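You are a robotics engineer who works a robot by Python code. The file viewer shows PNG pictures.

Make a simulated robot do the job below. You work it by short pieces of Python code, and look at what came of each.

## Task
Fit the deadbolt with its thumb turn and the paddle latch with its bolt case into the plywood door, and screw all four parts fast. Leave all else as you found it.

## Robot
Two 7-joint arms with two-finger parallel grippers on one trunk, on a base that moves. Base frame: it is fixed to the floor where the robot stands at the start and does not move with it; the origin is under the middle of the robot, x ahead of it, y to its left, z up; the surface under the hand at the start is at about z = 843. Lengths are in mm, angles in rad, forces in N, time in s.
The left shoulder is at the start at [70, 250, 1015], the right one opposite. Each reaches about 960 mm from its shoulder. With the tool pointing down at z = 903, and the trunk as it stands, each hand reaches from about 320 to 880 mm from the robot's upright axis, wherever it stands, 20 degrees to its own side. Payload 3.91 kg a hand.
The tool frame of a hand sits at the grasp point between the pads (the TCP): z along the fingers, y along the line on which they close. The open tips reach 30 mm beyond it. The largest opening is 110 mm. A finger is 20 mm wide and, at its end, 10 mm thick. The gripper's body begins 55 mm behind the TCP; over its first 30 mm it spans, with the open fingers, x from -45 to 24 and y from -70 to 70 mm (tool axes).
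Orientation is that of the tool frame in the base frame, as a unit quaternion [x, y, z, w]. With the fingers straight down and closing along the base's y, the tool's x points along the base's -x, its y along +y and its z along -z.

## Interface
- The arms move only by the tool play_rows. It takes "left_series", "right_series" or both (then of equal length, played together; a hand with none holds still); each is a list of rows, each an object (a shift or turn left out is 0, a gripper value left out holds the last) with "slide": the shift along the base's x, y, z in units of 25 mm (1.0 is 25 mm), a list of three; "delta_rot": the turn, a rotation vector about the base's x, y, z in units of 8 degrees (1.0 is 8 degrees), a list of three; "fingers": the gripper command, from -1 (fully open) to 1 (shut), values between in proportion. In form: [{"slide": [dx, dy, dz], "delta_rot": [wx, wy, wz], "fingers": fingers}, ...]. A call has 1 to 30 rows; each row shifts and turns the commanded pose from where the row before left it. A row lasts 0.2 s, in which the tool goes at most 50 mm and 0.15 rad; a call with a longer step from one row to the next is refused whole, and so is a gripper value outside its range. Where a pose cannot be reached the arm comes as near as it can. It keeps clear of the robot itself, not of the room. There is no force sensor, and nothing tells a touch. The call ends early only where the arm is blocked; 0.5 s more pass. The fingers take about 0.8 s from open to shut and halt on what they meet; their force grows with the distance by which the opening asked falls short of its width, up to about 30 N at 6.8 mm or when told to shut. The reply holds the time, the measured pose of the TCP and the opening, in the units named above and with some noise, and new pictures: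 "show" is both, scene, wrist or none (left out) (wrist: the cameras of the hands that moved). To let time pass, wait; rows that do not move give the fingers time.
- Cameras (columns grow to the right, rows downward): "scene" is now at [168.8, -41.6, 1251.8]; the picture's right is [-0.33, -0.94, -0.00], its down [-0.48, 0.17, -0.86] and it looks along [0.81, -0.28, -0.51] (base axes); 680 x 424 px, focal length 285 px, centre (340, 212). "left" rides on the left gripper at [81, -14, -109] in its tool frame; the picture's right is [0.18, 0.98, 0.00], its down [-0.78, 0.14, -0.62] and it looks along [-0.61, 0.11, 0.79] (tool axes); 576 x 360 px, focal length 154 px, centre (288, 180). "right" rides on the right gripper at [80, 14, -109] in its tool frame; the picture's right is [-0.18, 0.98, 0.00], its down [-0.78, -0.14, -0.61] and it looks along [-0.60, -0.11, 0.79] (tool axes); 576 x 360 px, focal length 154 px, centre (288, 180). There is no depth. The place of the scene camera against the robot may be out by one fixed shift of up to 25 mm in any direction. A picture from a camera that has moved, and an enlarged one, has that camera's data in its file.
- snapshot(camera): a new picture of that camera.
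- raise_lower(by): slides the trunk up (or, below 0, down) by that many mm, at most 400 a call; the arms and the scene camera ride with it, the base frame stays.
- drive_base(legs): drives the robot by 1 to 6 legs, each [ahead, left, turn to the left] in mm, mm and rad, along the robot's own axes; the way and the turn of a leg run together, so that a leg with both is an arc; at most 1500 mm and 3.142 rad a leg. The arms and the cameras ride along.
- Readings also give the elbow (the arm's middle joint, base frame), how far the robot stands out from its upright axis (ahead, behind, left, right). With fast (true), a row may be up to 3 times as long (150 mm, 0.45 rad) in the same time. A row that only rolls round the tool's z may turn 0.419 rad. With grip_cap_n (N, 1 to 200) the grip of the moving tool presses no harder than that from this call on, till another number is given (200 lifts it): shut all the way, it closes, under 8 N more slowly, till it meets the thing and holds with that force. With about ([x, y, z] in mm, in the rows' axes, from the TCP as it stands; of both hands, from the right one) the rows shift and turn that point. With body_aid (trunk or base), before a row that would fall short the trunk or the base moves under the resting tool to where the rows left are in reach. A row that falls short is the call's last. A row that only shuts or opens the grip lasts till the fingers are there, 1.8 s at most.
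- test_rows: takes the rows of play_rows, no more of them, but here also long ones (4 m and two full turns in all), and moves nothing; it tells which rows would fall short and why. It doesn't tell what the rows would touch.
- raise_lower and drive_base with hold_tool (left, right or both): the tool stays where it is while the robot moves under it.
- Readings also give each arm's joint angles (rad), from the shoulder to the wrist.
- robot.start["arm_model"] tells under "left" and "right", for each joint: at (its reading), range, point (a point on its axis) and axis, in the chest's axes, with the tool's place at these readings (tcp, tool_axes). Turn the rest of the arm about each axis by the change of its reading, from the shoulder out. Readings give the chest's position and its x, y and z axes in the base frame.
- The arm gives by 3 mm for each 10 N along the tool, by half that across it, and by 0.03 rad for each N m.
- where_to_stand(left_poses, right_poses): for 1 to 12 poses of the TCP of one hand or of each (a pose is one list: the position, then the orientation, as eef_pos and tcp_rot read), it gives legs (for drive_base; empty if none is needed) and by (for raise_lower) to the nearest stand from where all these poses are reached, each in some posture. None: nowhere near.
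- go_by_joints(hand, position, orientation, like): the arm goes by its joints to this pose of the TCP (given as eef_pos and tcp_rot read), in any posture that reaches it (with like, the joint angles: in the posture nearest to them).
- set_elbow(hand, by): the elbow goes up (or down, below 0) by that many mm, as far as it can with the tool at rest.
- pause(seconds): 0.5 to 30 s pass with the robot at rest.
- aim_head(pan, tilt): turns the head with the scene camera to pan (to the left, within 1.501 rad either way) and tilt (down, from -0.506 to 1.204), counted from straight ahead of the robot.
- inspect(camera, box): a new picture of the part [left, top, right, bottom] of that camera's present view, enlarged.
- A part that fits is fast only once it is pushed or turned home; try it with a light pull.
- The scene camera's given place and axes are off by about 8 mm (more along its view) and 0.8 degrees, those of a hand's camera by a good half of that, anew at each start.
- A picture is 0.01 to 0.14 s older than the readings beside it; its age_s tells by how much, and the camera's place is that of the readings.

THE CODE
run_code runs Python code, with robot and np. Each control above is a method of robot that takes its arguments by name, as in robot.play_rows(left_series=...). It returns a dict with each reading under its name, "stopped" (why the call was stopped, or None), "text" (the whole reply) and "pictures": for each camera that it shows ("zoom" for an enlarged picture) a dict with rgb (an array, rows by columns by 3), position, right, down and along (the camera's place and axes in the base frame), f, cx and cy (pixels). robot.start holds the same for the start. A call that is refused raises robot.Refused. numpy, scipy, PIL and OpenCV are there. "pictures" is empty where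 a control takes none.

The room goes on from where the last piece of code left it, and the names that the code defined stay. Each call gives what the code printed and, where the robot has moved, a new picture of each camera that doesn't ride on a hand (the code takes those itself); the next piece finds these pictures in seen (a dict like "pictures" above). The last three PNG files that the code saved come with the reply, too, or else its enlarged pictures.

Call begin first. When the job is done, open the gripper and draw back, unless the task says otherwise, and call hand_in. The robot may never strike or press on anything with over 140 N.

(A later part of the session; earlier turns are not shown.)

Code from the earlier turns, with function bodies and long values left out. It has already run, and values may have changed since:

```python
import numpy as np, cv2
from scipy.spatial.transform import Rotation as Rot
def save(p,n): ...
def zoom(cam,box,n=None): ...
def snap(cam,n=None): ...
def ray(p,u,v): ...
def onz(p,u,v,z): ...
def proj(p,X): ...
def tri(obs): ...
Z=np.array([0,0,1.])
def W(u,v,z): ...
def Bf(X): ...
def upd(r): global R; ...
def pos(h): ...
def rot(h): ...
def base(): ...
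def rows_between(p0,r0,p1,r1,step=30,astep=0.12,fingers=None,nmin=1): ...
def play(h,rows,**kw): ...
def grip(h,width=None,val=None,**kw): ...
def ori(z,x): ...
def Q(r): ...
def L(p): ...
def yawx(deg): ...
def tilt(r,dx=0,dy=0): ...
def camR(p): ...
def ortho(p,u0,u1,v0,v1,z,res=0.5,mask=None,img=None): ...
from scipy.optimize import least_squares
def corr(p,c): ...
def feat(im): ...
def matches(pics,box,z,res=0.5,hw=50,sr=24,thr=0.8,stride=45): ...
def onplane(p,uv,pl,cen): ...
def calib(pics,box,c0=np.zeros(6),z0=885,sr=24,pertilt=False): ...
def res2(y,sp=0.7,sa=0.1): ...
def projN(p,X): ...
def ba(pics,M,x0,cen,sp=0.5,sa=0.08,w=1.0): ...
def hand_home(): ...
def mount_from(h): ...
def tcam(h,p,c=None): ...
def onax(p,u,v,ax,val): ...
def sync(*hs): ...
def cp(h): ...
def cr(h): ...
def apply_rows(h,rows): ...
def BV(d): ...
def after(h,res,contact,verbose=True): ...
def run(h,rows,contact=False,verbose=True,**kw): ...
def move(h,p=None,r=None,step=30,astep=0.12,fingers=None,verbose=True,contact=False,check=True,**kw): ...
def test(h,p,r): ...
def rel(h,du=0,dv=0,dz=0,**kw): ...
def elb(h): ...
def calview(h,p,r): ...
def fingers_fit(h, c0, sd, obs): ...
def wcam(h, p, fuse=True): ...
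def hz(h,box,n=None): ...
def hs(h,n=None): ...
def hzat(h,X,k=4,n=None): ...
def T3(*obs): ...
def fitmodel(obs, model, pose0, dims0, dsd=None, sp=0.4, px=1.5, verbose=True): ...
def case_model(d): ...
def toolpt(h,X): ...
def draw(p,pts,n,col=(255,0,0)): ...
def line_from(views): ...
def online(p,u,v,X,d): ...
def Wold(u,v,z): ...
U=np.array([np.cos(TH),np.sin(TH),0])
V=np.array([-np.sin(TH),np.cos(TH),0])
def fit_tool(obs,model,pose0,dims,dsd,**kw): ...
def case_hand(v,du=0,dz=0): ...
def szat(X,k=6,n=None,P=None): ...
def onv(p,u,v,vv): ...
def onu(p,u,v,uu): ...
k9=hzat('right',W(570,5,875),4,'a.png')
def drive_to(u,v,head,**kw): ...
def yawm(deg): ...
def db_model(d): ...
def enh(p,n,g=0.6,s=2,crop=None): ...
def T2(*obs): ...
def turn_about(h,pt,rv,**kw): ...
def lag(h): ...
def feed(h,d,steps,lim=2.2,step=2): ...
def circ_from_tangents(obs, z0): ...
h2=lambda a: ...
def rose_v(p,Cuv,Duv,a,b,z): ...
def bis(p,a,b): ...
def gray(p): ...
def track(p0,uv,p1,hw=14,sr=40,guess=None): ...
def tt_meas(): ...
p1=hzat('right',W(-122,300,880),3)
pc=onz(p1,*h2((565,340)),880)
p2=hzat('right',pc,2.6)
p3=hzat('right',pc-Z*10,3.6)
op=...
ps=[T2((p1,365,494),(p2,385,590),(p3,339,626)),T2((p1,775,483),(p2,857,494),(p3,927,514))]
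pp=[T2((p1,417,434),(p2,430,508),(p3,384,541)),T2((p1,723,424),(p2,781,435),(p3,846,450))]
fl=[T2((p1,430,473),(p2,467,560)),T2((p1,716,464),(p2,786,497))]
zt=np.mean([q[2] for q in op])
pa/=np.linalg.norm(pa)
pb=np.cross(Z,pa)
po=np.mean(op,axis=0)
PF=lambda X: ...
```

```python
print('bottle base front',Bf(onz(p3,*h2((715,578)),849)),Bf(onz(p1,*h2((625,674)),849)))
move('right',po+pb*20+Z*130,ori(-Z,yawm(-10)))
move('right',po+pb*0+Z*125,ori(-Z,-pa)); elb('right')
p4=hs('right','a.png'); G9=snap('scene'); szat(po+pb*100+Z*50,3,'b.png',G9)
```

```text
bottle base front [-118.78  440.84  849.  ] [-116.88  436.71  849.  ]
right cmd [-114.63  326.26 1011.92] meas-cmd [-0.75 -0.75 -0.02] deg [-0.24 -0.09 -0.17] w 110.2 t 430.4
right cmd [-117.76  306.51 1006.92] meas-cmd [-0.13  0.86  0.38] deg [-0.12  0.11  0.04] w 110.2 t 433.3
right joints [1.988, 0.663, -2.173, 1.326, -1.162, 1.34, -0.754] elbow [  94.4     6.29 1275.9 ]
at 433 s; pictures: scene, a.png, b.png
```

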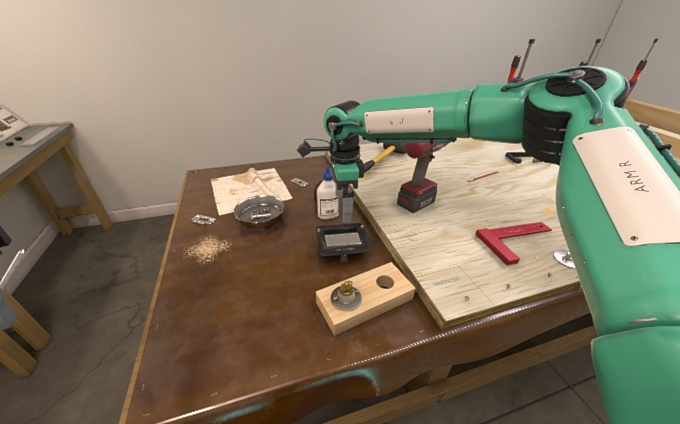

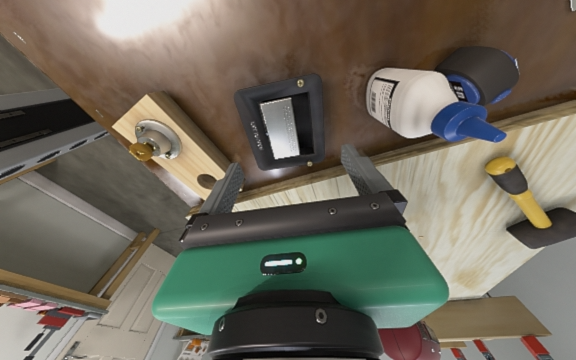

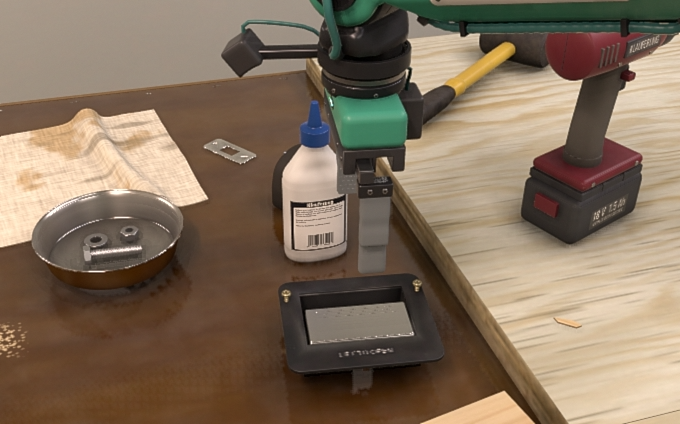

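```python
rg=ori(-Z,-pa); pg=po+pb*46.2; pg[2]=904
move('right',po+Z*60,rg,fingers=1-2*32/110)
move('right',pg+Z*20,rg,step=10)
p5=hz('right',[200,95,392,215]); enh(p5,'a.png',g=0.6); hs('right','b.png')
```

```text
right cmd [-117.76  306.51  941.92] meas-cmd [ 0.56 -0.93  1.28] deg [ 0.12 -0.11  0.04] w 31.4 t 434.4
right cmd [-110.54  352.14  924.  ] meas-cmd [ 0.2   0.56 -0.8 ] deg [ 0.   -0.11  0.04] w 31.4 t 435.9
at 436 s; pictures: scene, a.png, b.png
```

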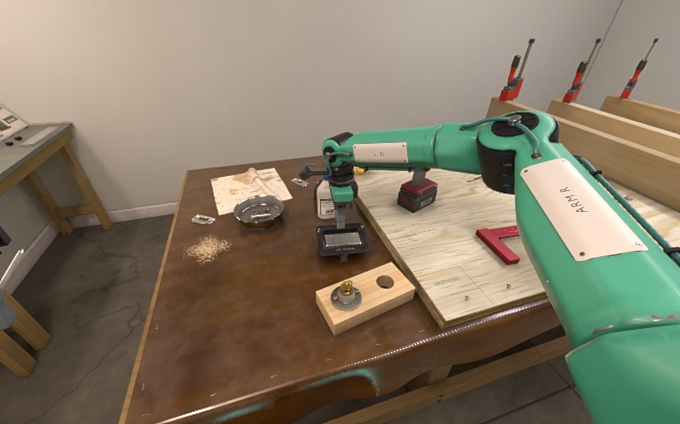

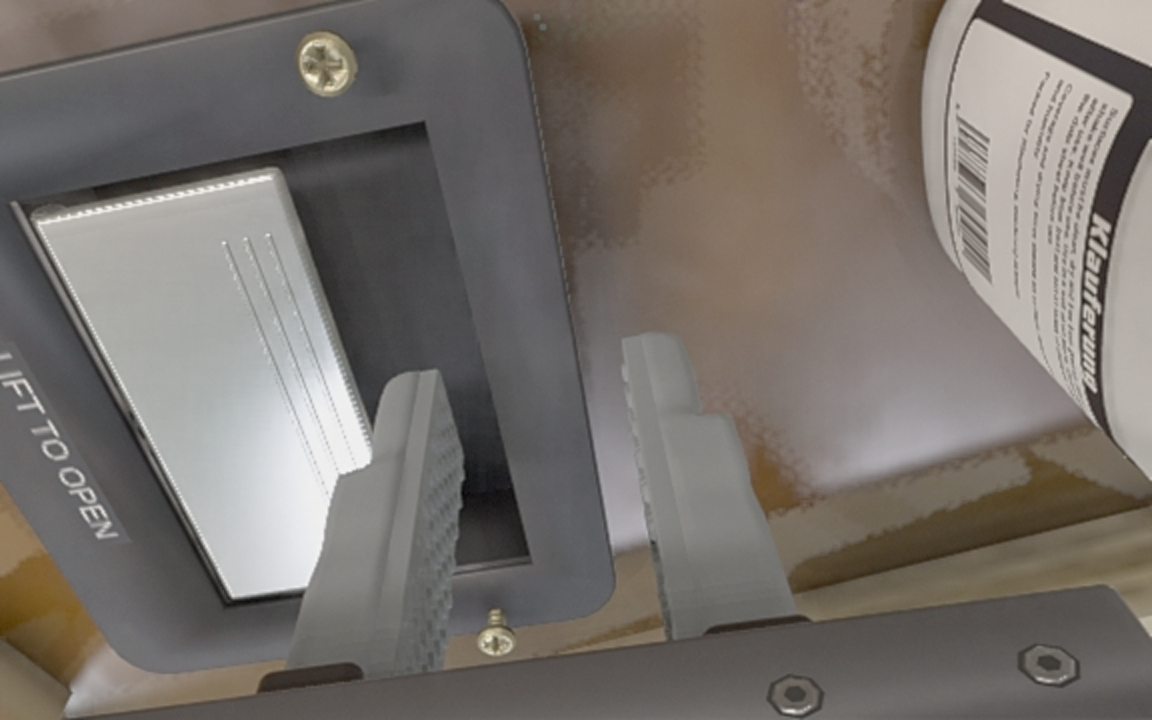

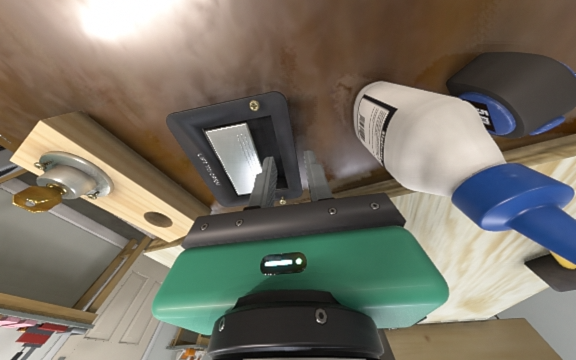

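```python
def pad_model(d):
    A_,B_,sa,sb,sh,fa,fb,fh=d
    return dict(nP=[A_,-B_,0],nM=[-A_,-B_,0],fM=[-A_,B_,0],fP=[A_,B_,0],sP=[sa,sb,sh],sM=[-sa,sb,sh],pP=[fa,fb,fh],pM=[-fa,fb,fh])
H=lambda **k:{a:h2(b) for a,b in k.items()}
obs=[(p1,H(nP=(380,263),nM=(748,250),fM=(727,502),fP=(416,510),sP=(365,494),sM=(775,483),pP=(417,434),pM=(723,424))),
(p2,H(nP=(340,301),nM=(775,196),fM=(803,531),fP=(453,601),sP=(385,590),sM=(857,494),pP=(430,508),pM=(781,435))),
(p3,H(nP=(277,402),nM=(888,268),fM=(851,504),fP=(405,588),sP=(339,626),sM=(927,514),pP=(384,541),pM=(846,450))),
(p5,H(nP=(222,604),nM=(10,201),fM=(425,122),fP=(530,562),sP=(496,640),sM=(327,63)))]
pdp,pdr,pdd=fitmodel(obs,pad_model,(po,Rot.from_matrix(np.column_stack([pa,pb,Z]))),[48.7,36.8,61.4,25.7,10.5,45.4,10.5,1.5],sp=0.6,px=1)
pg=pdp+pdr.apply([0,46.2,0]); pg[2]=pdp[2]-7.5+30; print(Bf(pg))
move('right',pg,rg,step=5,contact=True)
grip('right',val=1)
p6=hz('right',[180,105,372,225]); enh(p6,'a.png',g=0.6)
feed('right',Z,[5,10],step=2.5,lim=6)
p7=hz('right',[180,105,372,225]); enh(p7,'b.png',g=0.6)
```

```text
pos [-117.93  306.1   882.42] axes [[0.987, -0.16, 0.004], [0.16, 0.987, -0.01], [-0.003, 0.01, 1.0]] dims [48.53 36.49 61.38 25.84 10.26 45.37 10.75  1.43] rms px 0.8347812774800552 shifts [-0.  -0.1 -0.3 -0.3  0.2 -0.3 -0.  -0.3  0.5  0.5  0.2  0.1]
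[-110.55  351.71  904.92]
right cmd [-110.55  351.71  904.92] meas-cmd [ 0.78  0.21 -1.22] deg [ 0.12 -0.11  0.04] w 31.4 t 437.2
right width 17.6
right cmd [-110.55  351.71  909.92] meas-cmd [ 1.06 -0.14 -2.12] deg [ 0.35 -0.1  -0.07] w 17.8 t 438.5
right cmd [-110.55  351.71  919.92] meas-cmd [ 0.19  1.51 -0.02] deg [-0.    0.   -0.07] w 17.6 t 439.7
at 440 s; pictures: scene, a.png, b.png
```

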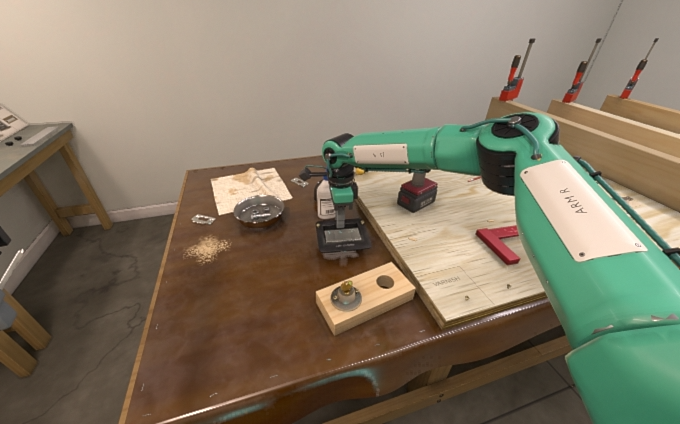

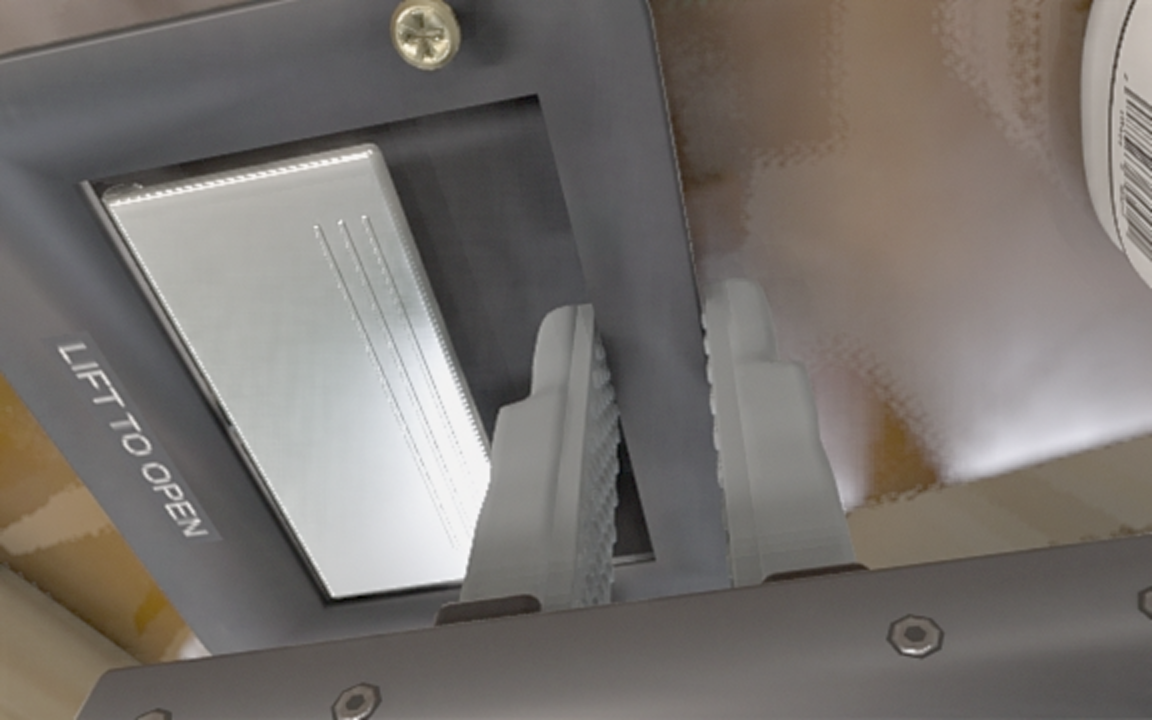

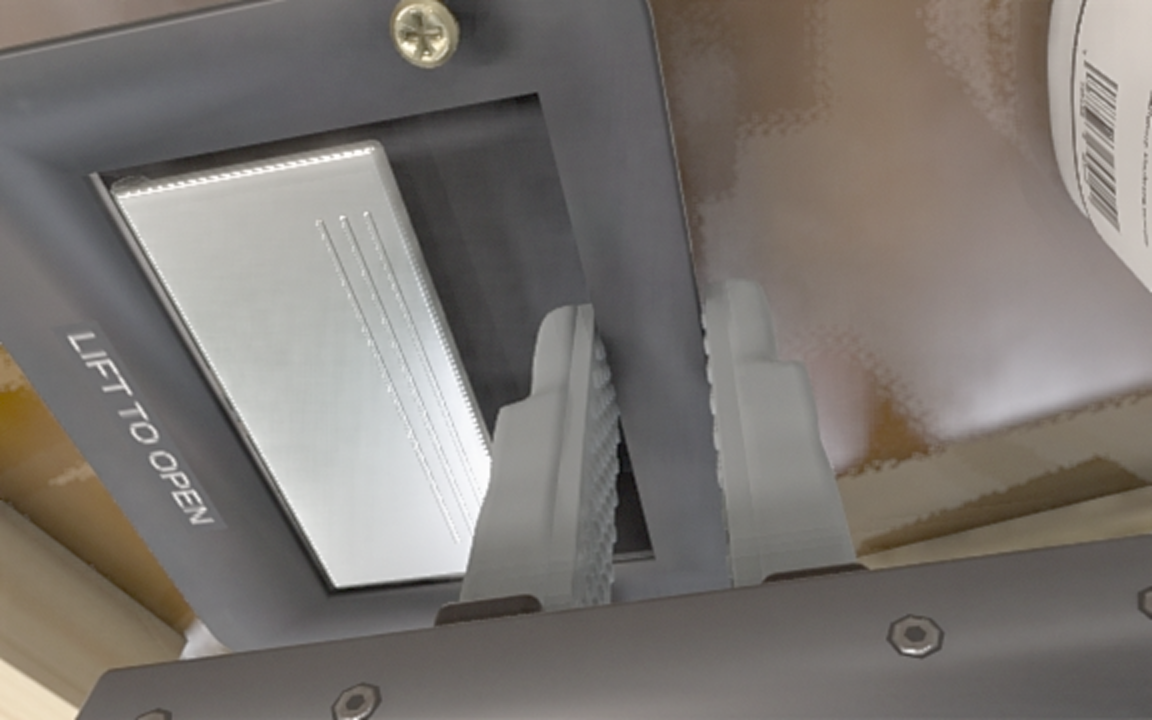

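```python
RP0=Rot.from_matrix(np.column_stack([[-1,0,0],[0,1,0],[0,0,-1]]))
ds=[.05]*8
f6=fit_tool([(p6['tool'],H(nP=(326,605),nM=(79,182),fM=(538,94),fP=(656,561),sM=(426,34)))],pad_model,(np.array([0,-46.2,22.5]),RP0),pdd,ds,px=1)
P7=H(nP=(330,595),nM=(89,173),fM=(539,93),fP=(655,558),sM=(425,32))
f7=fit_tool([(p7['tool'],P7)],pad_model,(np.array([0,-46.2,22.5]),RP0),pdd,ds,px=1)
def pad_inhand():
    p=hz('right',[180,105,372,225]); o={}
    for k,uv in P7.items(): o[k],q=track(p7,uv,p,hw=10,sr=20)
    return fit_tool([(p['tool'],o)],pad_model,(np.array([0,-46.2,22.5]),RP0),pdd,ds,px=1),p
for i in range(2):
    upd(robot.pause(seconds=4)); f,p=pad_inhand()
szat(cp('right')-V*50-Z*30,5,'a.png')
```

```text
tool pos [  0.9  -45.77  21.77] rot vs nominal [-0.12  0.09  0.01] dims [48.53 36.5  61.38 25.84 10.26 45.37 10.75  1.43]
tool pos [  0.9  -45.82  23.79] rot vs nominal [-1.98  0.02  0.08] dims [48.53 36.49 61.38 25.84 10.26 45.37 10.75  1.43]
tool pos [  0.9  -45.82  23.83] rot vs nominal [-2.01  0.02  0.08] dims [48.53 36.49 61.38 25.84 10.26 45.37 10.75  1.43]
tool pos [  0.91 -45.82  23.86] rot vs nominal [-2.06  0.02  0.08] dims [48.53 36.49 61.38 25.84 10.26 45.37 10.75  1.43]
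at 448 s; pictures: scene, a.png
```

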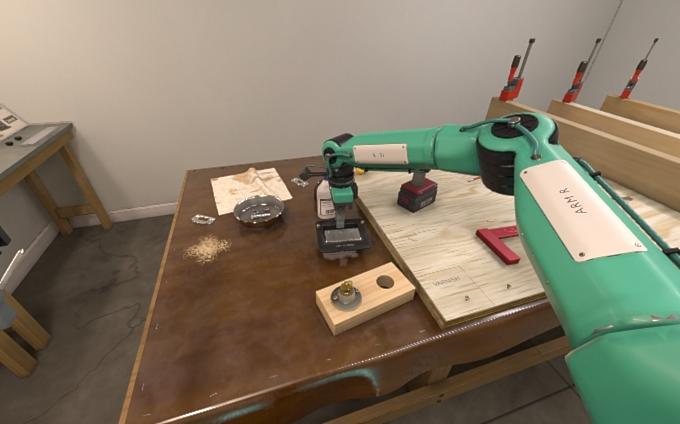

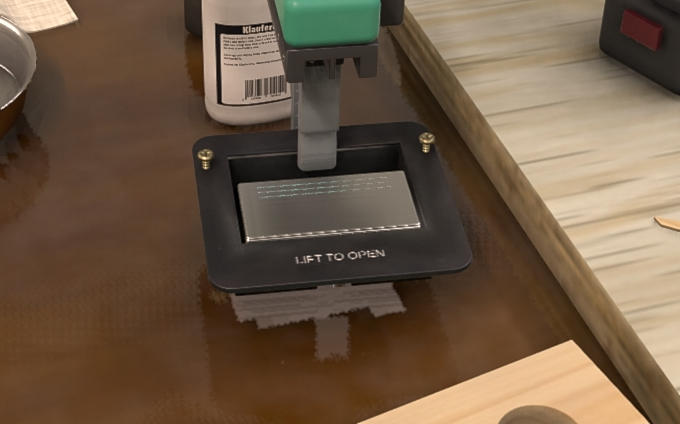

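```python
move('right',cp('right')-V*35+Z*30,step=8)
move('right',W(-110,270,1040),step=12)
f,p=pad_inhand()
r=drive_to(-335,-580,np.pi/2)
print(Bf(pos('right'))); f,p=pad_inhand()
```

```text
right cmd [-110.55  316.71  949.92] meas-cmd [ 0.27 -0.11  0.18] deg [-0.    0.11 -0.07] w 17.6 t 449.3
right cmd [-110.  270. 1040.] meas-cmd [-0.47  0.4   0.3 ] deg [-0.12  0.09  0.05] w 17.6 t 451.4
tool pos [ -1.43 -46.84  28.49] rot vs nominal [-2.26 -2.6  -0.68] dims [48.52 36.51 61.39 25.83 10.26 45.37 10.75  1.43]
base [-332.07 -578.83    0.  ] 1.574
[ -13.16   83.51 1040.4 ]
tool pos [ -1.39 -46.78  28.36] rot vs nominal [-2.35 -2.6  -0.68] dims [48.52 36.51 61.39 25.83 10.26 45.37 10.75  1.43]
at 454 s; pictures: scene, 662_zoom.png, 664_zoom.png
```

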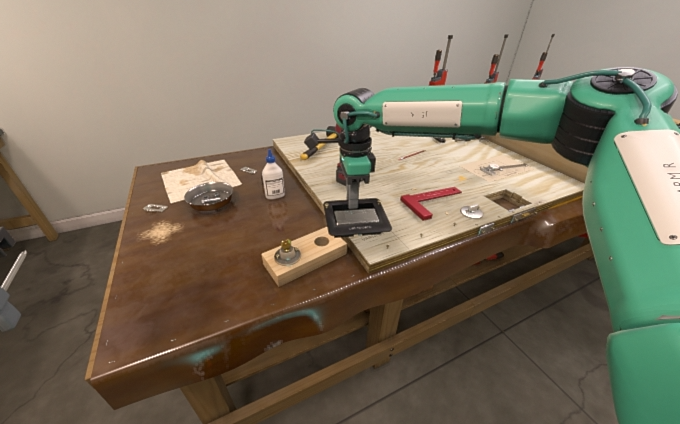

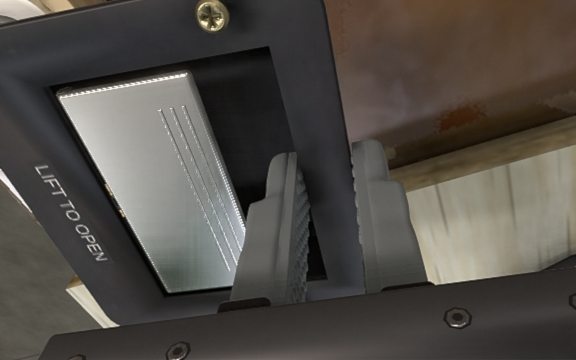

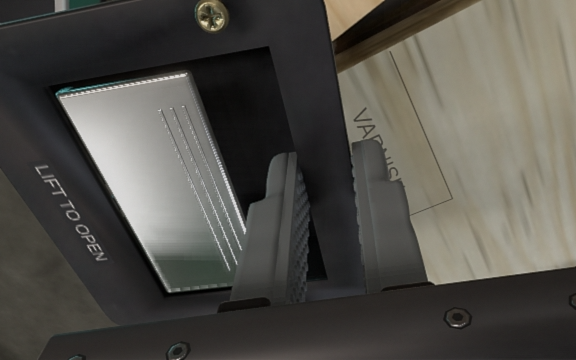

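```python
for k,uv in P7.items(): print(k,uv,track(p7,uv,p,hw=10,sr=20))
enh(p,'a.png',g=0.5)
```

```text
nP (165.0, 297.5) (array([165.44, 296.45], dtype=float32), 0.9495583772659302)
nM (44.5, 86.5) (array([55.38, 92.03], dtype=float32), 0.4773402810096741)
fM (269.5, 46.5) (array([269.46,  46.52], dtype=float32), 0.98447185754776)
fP (327.5, 279.0) (array([327.59, 278.75], dtype=float32), 0.9298248291015625)
sM (212.5, 16.0) (array([212.3 ,  15.73], dtype=float32), 0.9496244192123413)
at 454 s; pictures: a.png
```

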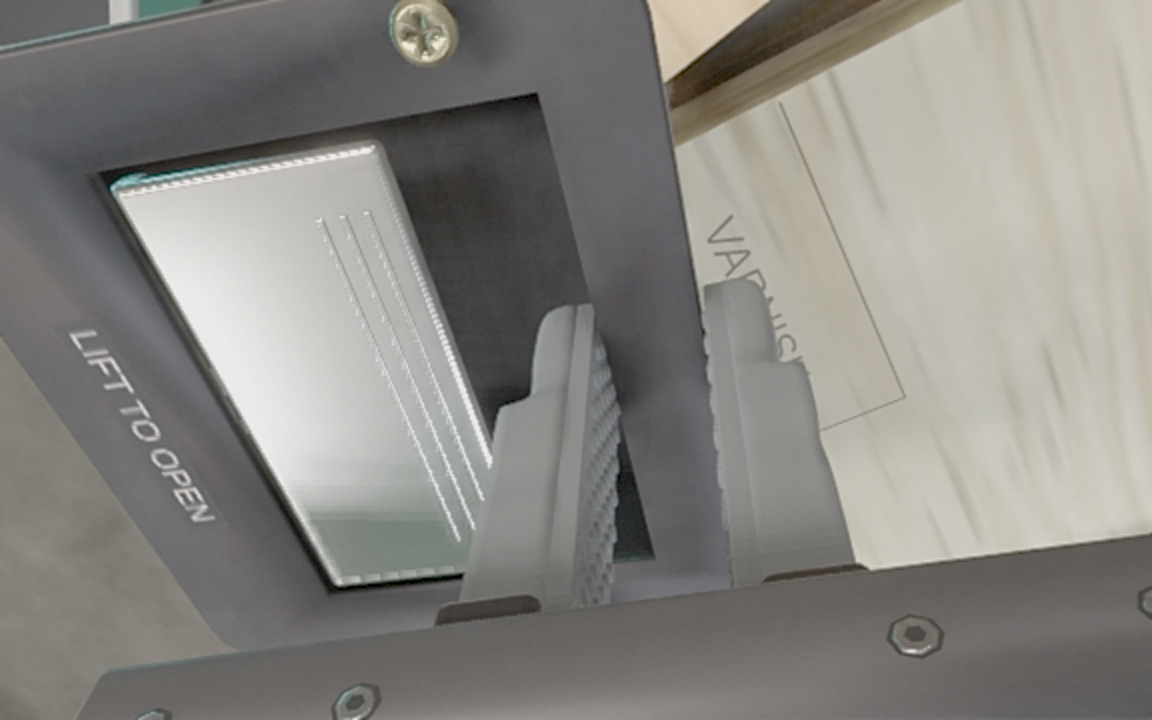

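```python
def pad_inhand():
    p=hz('right',[180,105,372,225]); o={}
    for k,uv in P7.items():
        w_,q=track(p7,uv,p,hw=10,sr=20)
        if q>0.8: o[k]=w_
    print(list(o)); return fit_tool([(p['tool'],o)],pad_model,(np.array([0,-46.2,22.5]),RP0),pdd,ds,px=1),p
r=drive_to(240,-600,np.pi/2)
r=upd(robot.aim_head(pan=-0.4,tilt=0.7))
(pin,rin,_),p=pad_inhand()
RB=Rot.from_matrix(np.column_stack([U,V,Z]))
rh=RB*rin.inv()
def pad_hand(u,v,z): return W(u,v,z)-rh.apply(pin)
move('right',pad_hand(569.5,73,985),rh,step=12); elb('right')
move('left',W(330,-110,1020),ori(-Z,-V))
move('left',W(420,-50,945),tilt(ori(-Z,-V),0,-55)); elb('left')
hs('left','a.png'); l1=hzat('left',W(570,50,960),3); enh(l1,'b.png',g=0.5)
```

```text
base [ 226.86 -603.7     0.  ] 1.58
['nP', 'fM', 'fP', 'sM']
tool pos [  0.89 -45.84  24.27] rot vs nominal [-2.31 -0.05  0.03] dims [48.53 36.5  61.39 25.84 10.26 45.37 10.75  1.43]
right cmd [ 570.38  119.78 1007.4 ] meas-cmd [2.29 1.09 1.2 ] deg [-0.    0.05 -0.05] w 17.6 t 460.7
right joints [1.901, 0.674, -2.044, 1.187, -1.215, 1.464, -1.138] elbow [ 708.18 -218.7  1245.9 ]
left cmd [ 330. -110. 1020.] meas-cmd [1.64 1.24 0.5 ] deg [-0.16 -0.02 -0.08] w 25.8 t 463.6
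left cmd [420. -50. 945.] meas-cmd [-1.38 -1.78 -0.6 ] deg [ 0.19 -0.15  0.09] w 25.8 t 465.9
left joints [1.751, -0.241, -1.967, 1.646, 0.796, -1.501, 2.073] elbow [  82.11 -151.42 1212.2 ]
at 466 s; pictures: scene, a.png, b.png
```

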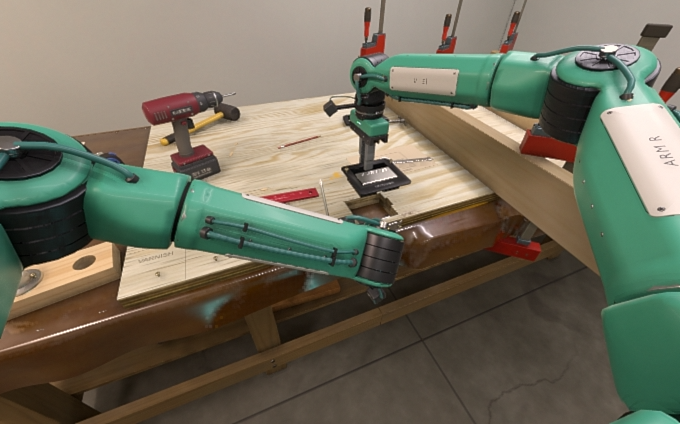

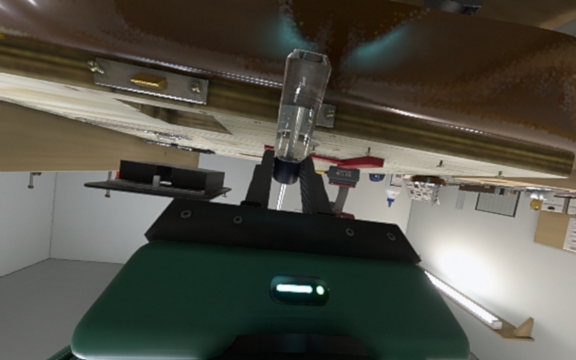

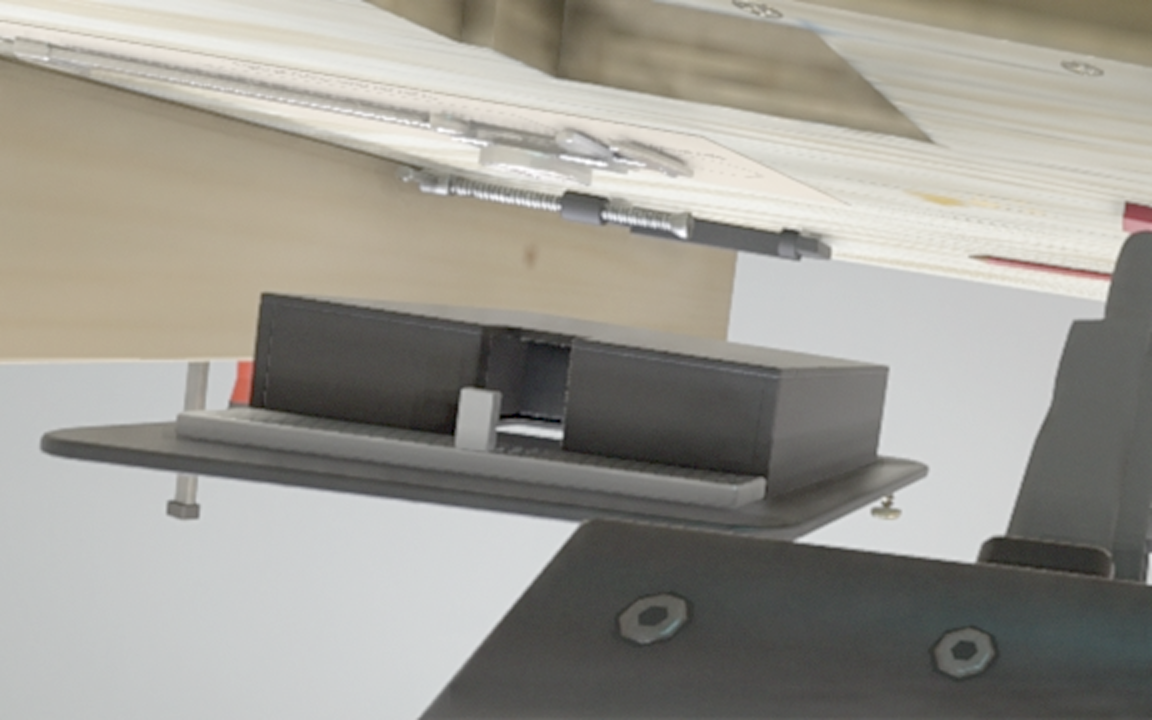

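```python
move('left',W(330,10,965),tilt(ori(-Z,-V),0,-55)); elb('left')
l2=hzat('left',W(560,50,960),2.2); enh(l2,'a.png',g=0.5)
```

```text
left cmd [330.  10. 965.] meas-cmd [-0.24  0.06  1.5 ] deg [0.13 0.03 0.1 ] w 25.8 t 467.8
left joints [1.806, -0.002, -1.995, 1.752, 0.759, -1.386, 1.997] elbow [  -6.54 -141.42 1235.7 ]
at 468 s; pictures: scene, a.png
```

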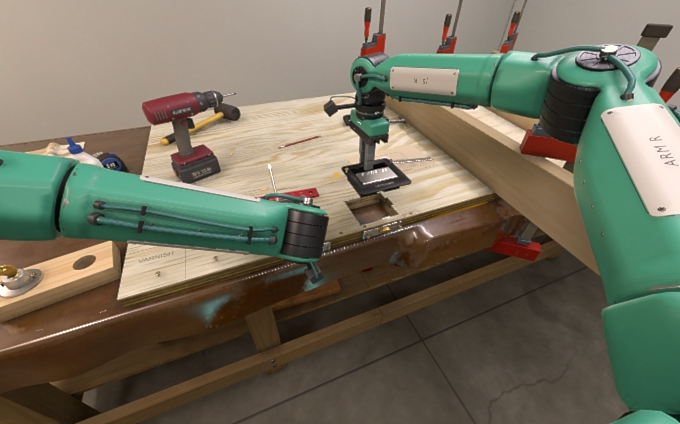

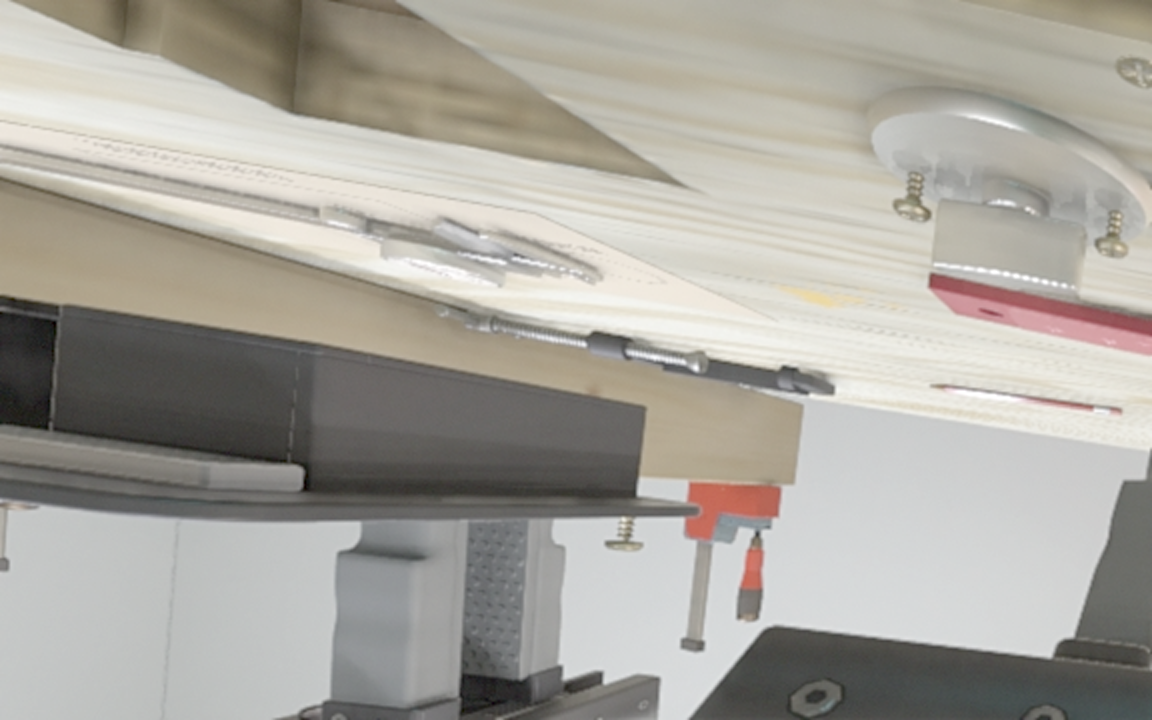

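```python
move('left',W(350,-15,955),tilt(ori(-Z,yawm(-18)),0,-55)); elb('left')
l2=hzat('left',W(560,50,960),3); enh(l2,'a.png',g=0.5)
```

```text
left cmd [350. -15. 955.] meas-cmd [-0.51 -0.74 -1.  ] deg [ 0.13  0.23 -0.  ] w 25.8 t 468.9
left joints [1.82, 0.047, -2.033, 1.855, 0.627, -1.164, 1.901] elbow [ -28.13 -141.92 1240.7 ]
at 469 s; pictures: scene, a.png
```

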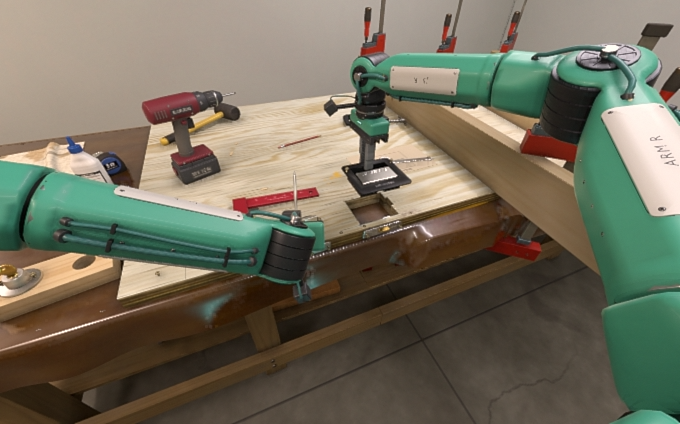

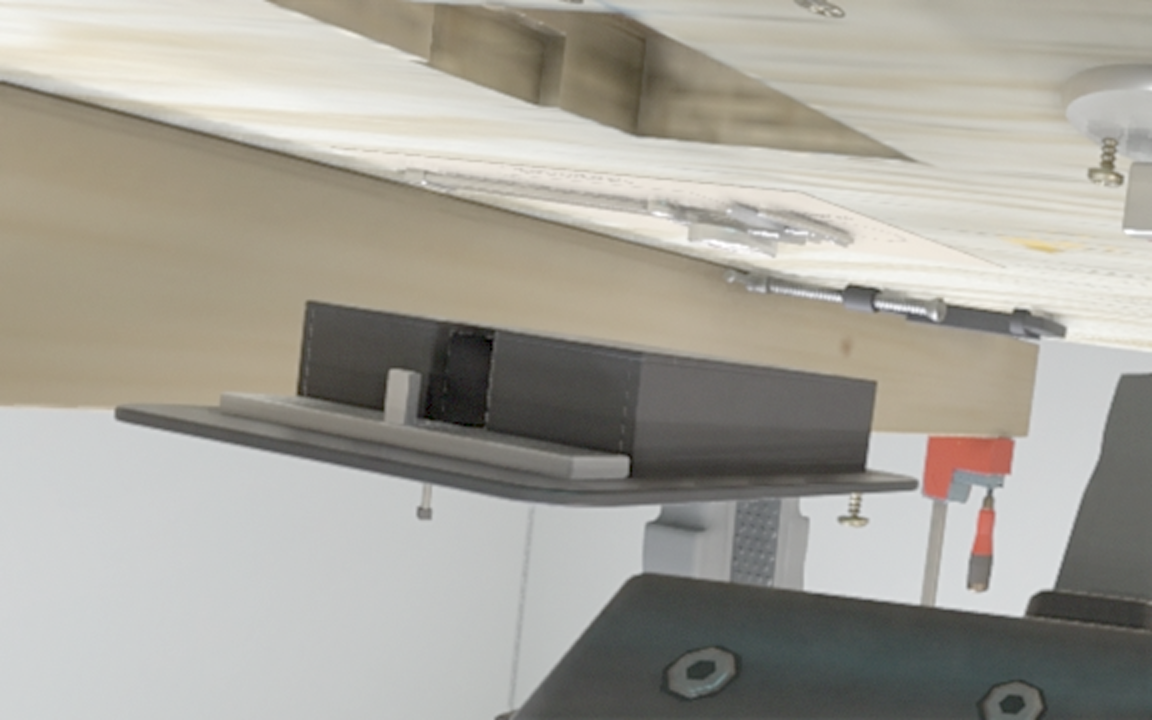

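```python
pts={}
for n,a,b in [('panFP',(262,293),(307,301)),('panFM',(780,369),(641,353)),('panBM',(889,367),(877,381)),('stFP',(178,414),(221,395)),('stFM',(727,485),(570,457)),('stBM',(765,477),(629,456)),('pinFP',(461,388),(389,369)),('pinFM',(493,391),(410,372)),('pinBM',(501,391),(421,373)),('sM',(886,516),(853,524)),('cutFM',(937,143),(921,162)),('cutFP',(559,78),(637,135))]:
    print(n,end=' '); pts[n]=T2((l1,*a),(l2,*b))
print('loop (k9)')
for z in (868,870): print([Bf(onz(k9,*uv,z)) for uv in [(288,240),(326,233),(285,256),(335,248),(281,226),(332,216)]])
print('case back',Bf(onz(k9,186,284,873.5)),Bf(onz(k9,443,233,873.5)),'cut',Bf(onz(k9,97,264,883.7)),Bf(onz(k9,521,176,883.7)),'B',Bf(onz(k9,491,143,883.7)))
print(Bf(k9['position']))
enh(k9,'a.png',g=0.6,s=4,crop=(200,170,420,300))
```

```text
panFP [622.23  31.69 954.6 ] [0.32, 0.32]
panFM [517.56  30.35 954.8 ] [0.03, 0.03]
panBM [517.88 111.18 954.83] [0.34, 0.34]
stFP [622.09  17.44 979.46] [0.24, 0.24]
stFM [520.58  19.18 979.5 ] [0.23, 0.23]
stBM [517.73  30.41 978.83] [0.24, 0.24]
pinFP [573.07  18.58 966.89] [0.26, 0.26]
pinFM [567.36  18.94 966.73] [0.17, 0.17]
pinBM [567.24  21.04 966.77] [0.19, 0.19]
sM [508.86  96.72 997.84] [0.25, 0.25]
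cutFM [513.3  112.89 884.96] [0.08, 0.08]
cutFP [622.   113.24 884.93] [0.48, 0.48]
loop (k9)
[array([575.65,  20.67, 868.  ]), array([564.78,  20.86, 868.  ]), array([577.43,  24.62, 868.  ]), array([562.98,  25.15, 868.  ]), array([576.78,  16.82, 868.  ]), array([562.37,  16.96, 868.  ])]
[array([575.46,  20.28, 870.  ]), array([564.71,  20.47, 870.  ]), array([577.22,  24.19, 870.  ]), array([562.93,  24.72, 870.  ]), array([576.58,  16.47, 870.  ]), array([562.32,  16.61, 870.  ])]
case back [606.28  25.52 873.5 ] [533.26  25.61 873.5 ] cut [625.07  14.06 883.7 ] [514.99  14.   883.7 ] B [522.05   5.77 883.7 ]
[ 557.94  -16.24 1056.9 ]
at 469 s; pictures: a.png
```

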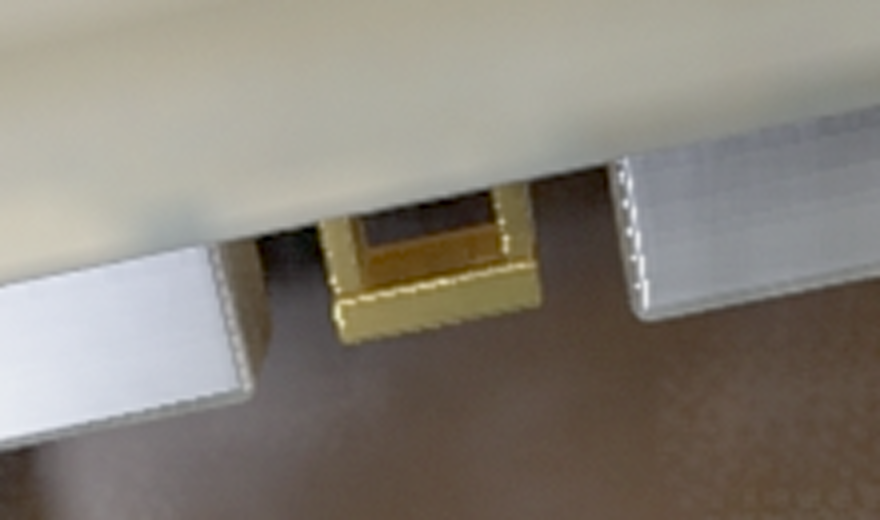

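```python
move('left',W(425,-50,950),tilt(ori(-Z,-V),0,-55))
move('right',pad_hand(568.3,72.3,921),rh,step=10,contact=True); upd(robot.pause(seconds=0.5))
l1=hzat('left',W(565,45,895),3); enh(l1,'a.png',g=0.5)
p8=hz('right',[110,50,398,230]); enh(p8,'b.png',g=0.5)
```

```text
left cmd [425. -50. 950.] meas-cmd [ 2.72  0.6  -0.8 ] deg [-0.04  0.31 -0.12] w 25.8 t 470.7
right cmd [569.18 119.08 943.4 ] meas-cmd [ 0.64 -0.16  0.8 ] deg [ 0.1   0.17 -0.17] w 17.6 t 473.2
at 474 s; pictures: scene, a.png, b.png
```

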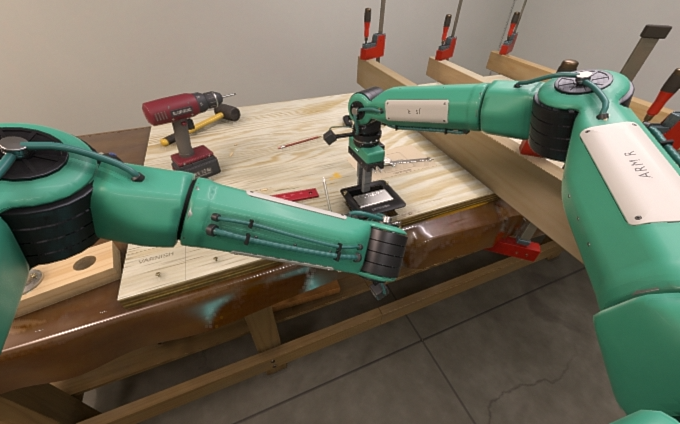

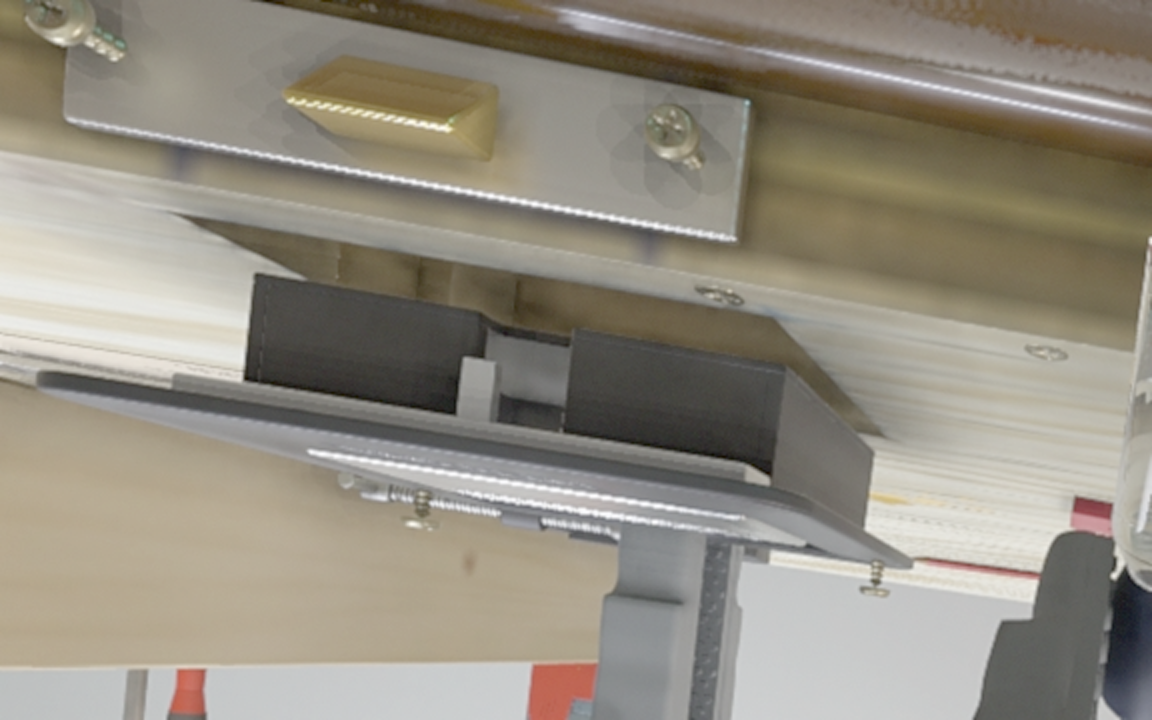

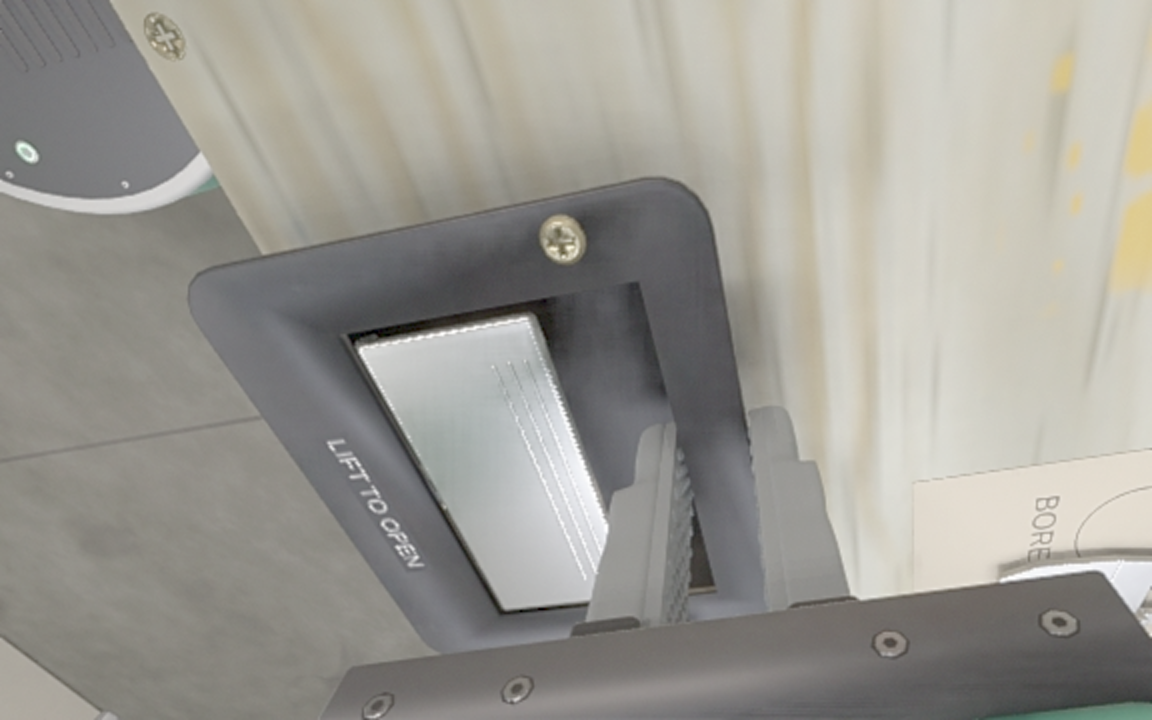

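```python
DL=dict(A=(655.2,6.8),B=(522.1,6.7),C=(459.6,7.0),D=(364.4,7.2),cnP=(624.9,15.1),cnM=(514.9,15.1),cfM=(514.9,115.0),cfP=(624.9,115.0))
DL={k:W(*v,883.7) for k,v in DL.items()}
PM=pad_model(pdd); PM.update(panFP=[52.5,-40.1,-33.3],panFM=[-52.5,-40.1,-33.3],panBM=[-52.5,40.1,-33.3],pinFP=[2.9,-52.4,-21.2],pinFM=[-2.9,-52.4,-21.2])
def joint(obs,model,p0,r0,px=0.8):
    def rs(x):
        p=p0+U*x[0]+V*x[1]+Z*x[2]; r=Rot.from_rotvec(np.radians(U*x[3]+V*x[4]+Z*x[5]))*r0; e=[]
        for k,(pic,d) in enumerate(obs):
            c=corr(pic,x[6+6*k:12+6*k])
            for nm,uv in d.items(): e+=list((proj(c,DL[nm] if nm in DL else p+r.apply(model[nm]))-uv)/px)
            e+=list(x[6+6*k:12+6*k]/[1.2,1.2,1.2,.15,.15,.15])
        return np.r_[e,x[3:6]/2]
    s=least_squares(rs,np.zeros(6+6*len(obs)),loss='soft_l1');x=s.x
    print('pos',Bf(p0)+x[:3],'rot',x[3:6],'sd',np.sqrt(np.diag(np.linalg.inv(s.jac.T@s.jac)))[:6],'cams',x[6:].round(2),'rms',np.sqrt(np.mean(s.fun**2))); return Bf(p0)+x[:3],x[3:6]
joint([(l1,H(panFP=(255,273),panFM=(787,367),panBM=(874,451),pinFP=(464,357),pinFM=(497,362),sP=(420,524),sM=(875,594),cnP=(172,213),cnM=(779,319),cfM=(888,439),B=(720,295),C=(1046,352))),
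(p8,H(nM=(341,334),fM=(639,282),nP=(500,615),fP=(717,593),sM=(562,241),C=(166,36)))],PM,W(568.3,72.3,921),RB)
```

```text
pos [570.37  70.8  921.59] rot [-0.18  0.28 -0.24] sd [0.39 0.55 0.29 0.28 0.22 0.2 ] cams [-0.67 -0.85 -0.36  0.08 -0.13  0.03 -0.22  1.72  1.23 -0.04 -0.03  0.09] rms 0.8374169255681815
at 474 s; pictures: none, as the robot has not moved
```

```python
rel('right',du=-0.4,dv=0.3,contact=True)
ok=feed('right',-Z,[4,4,8,4,3],step=1.5,lim=2.4)
l2=hzat('left',W(565,45,895),3); enh(l2,'a.png',g=0.5)
_=pad_inhand()
```

```text
right cmd [568.78 119.38 943.4 ] meas-cmd [ 0.77 -1.13  0.4 ] deg [ 0.1   0.17 -0.06] w 17.6 t 474.1
right cmd [568.78 119.38 939.4 ] meas-cmd [ 0.48 -1.2   0.4 ] deg [ 0.1   0.17 -0.17] w 17.6 t 475.0
right cmd [568.78 119.38 935.4 ] meas-cmd [0.87 0.32 1.4 ] deg [ 0.1   0.17 -0.17] w 17.6 t 475.9
right cmd [568.78 119.38 927.4 ] meas-cmd [ 0.54 -1.49  2.  ] deg [ 0.1   0.17 -0.06] w 17.6 t 477.3
right cmd [568.78 119.38 923.4 ] meas-cmd [-0.47 -0.59  1.8 ] deg [ 0.1   0.17 -0.17] w 17.6 t 478.3
right cmd [568.78 119.38 920.4 ] meas-cmd [ 0.79 -1.23  1.4 ] deg [ 0.1   0.17 -0.17] w 17.6 t 479.2
['nP', 'nM', 'fM', 'fP', 'sM']
tool pos [  1.12 -45.7   24.12] rot vs nominal [-2.63  0.1   0.02] dims [48.53 36.49 61.39 25.84 10.26 45.37 10.75  1.43]
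at 479 s; pictures: scene, a.png
```

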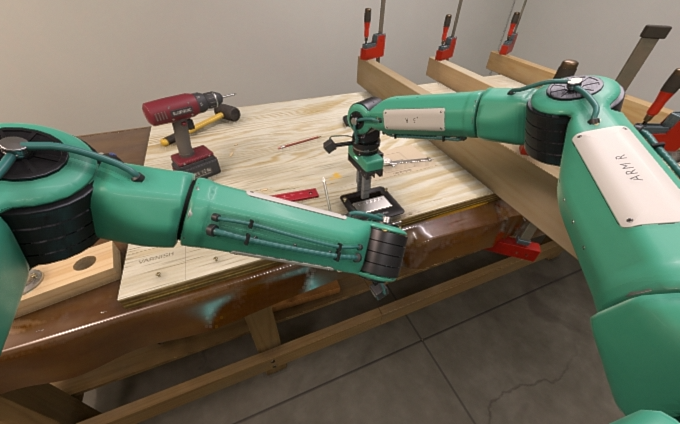

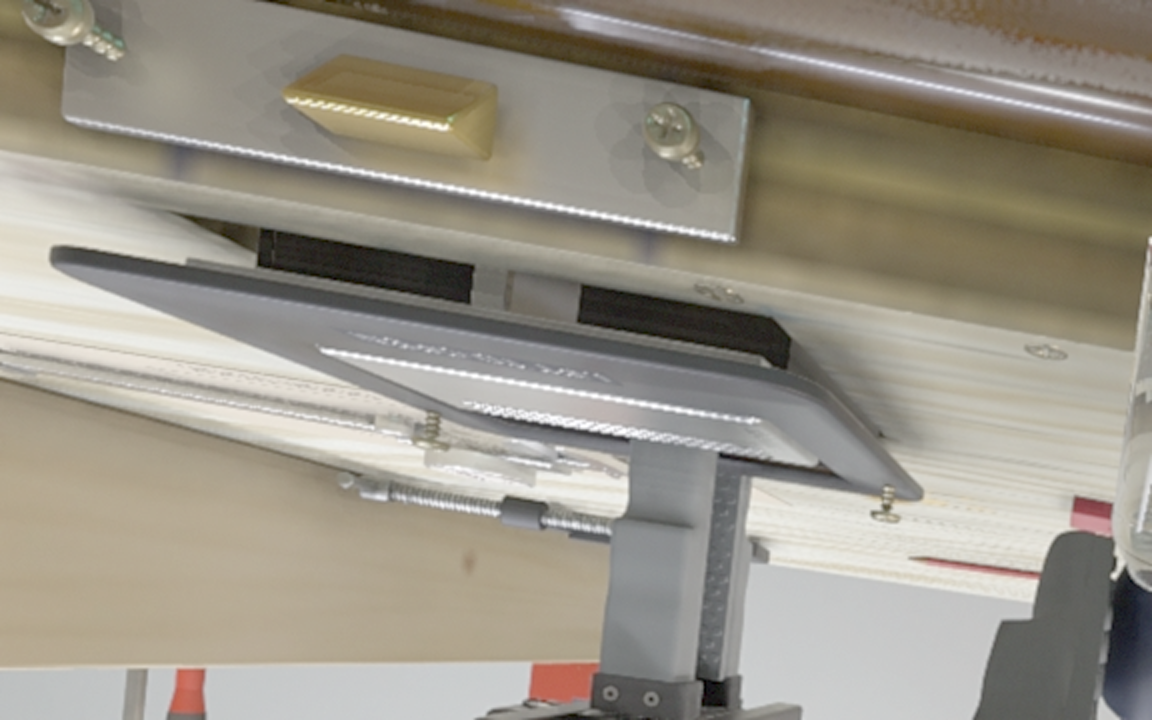

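```python
ok=feed('right',-Z,[3,2.5],step=1,lim=3)
tip=cp('right')+cr('right').apply([0,0,25])
turn_about('right',tip,U*1.5,contact=True,astep=0.008)
l3=hzat('left',W(565,45,895),3); enh(l3,'a.png',g=0.5,s=1.5)
_=pad_inhand()
grip('right',width=30)
rel('right',dz=40,step=8)
l4=hzat('left',W(565,45,895),3); enh(l4,'b.png',g=0.5)
```

```text
right cmd [568.78 119.38 917.4 ] meas-cmd [-0.67 -1.55  1.8 ] deg [ 0.1   0.17 -0.17] w 17.6 t 479.9
right cmd [568.78 119.38 914.9 ] meas-cmd [ 0.86 -0.6   2.  ] deg [ 0.1   0.17 -0.17] w 17.6 t 480.8
right cmd [568.78 118.73 914.92] meas-cmd [ 1.02 -1.14  1.58] deg [-0.01  0.09 -0.17] w 17.6 t 481.9
['nP', 'nM', 'fM', 'fP', 'sM']
tool pos [  1.13 -45.74  24.15] rot vs nominal [-2.65  0.02  0.07] dims [48.53 36.49 61.39 25.84 10.26 45.37 10.75  1.43]
right width 29.6
right cmd [568.78 118.73 954.92] meas-cmd [ 1.7  -0.99  1.98] deg [-0.14  0.19 -0.17] w 29.6 t 484.2
at 484 s; pictures: scene, a.png, b.png
```

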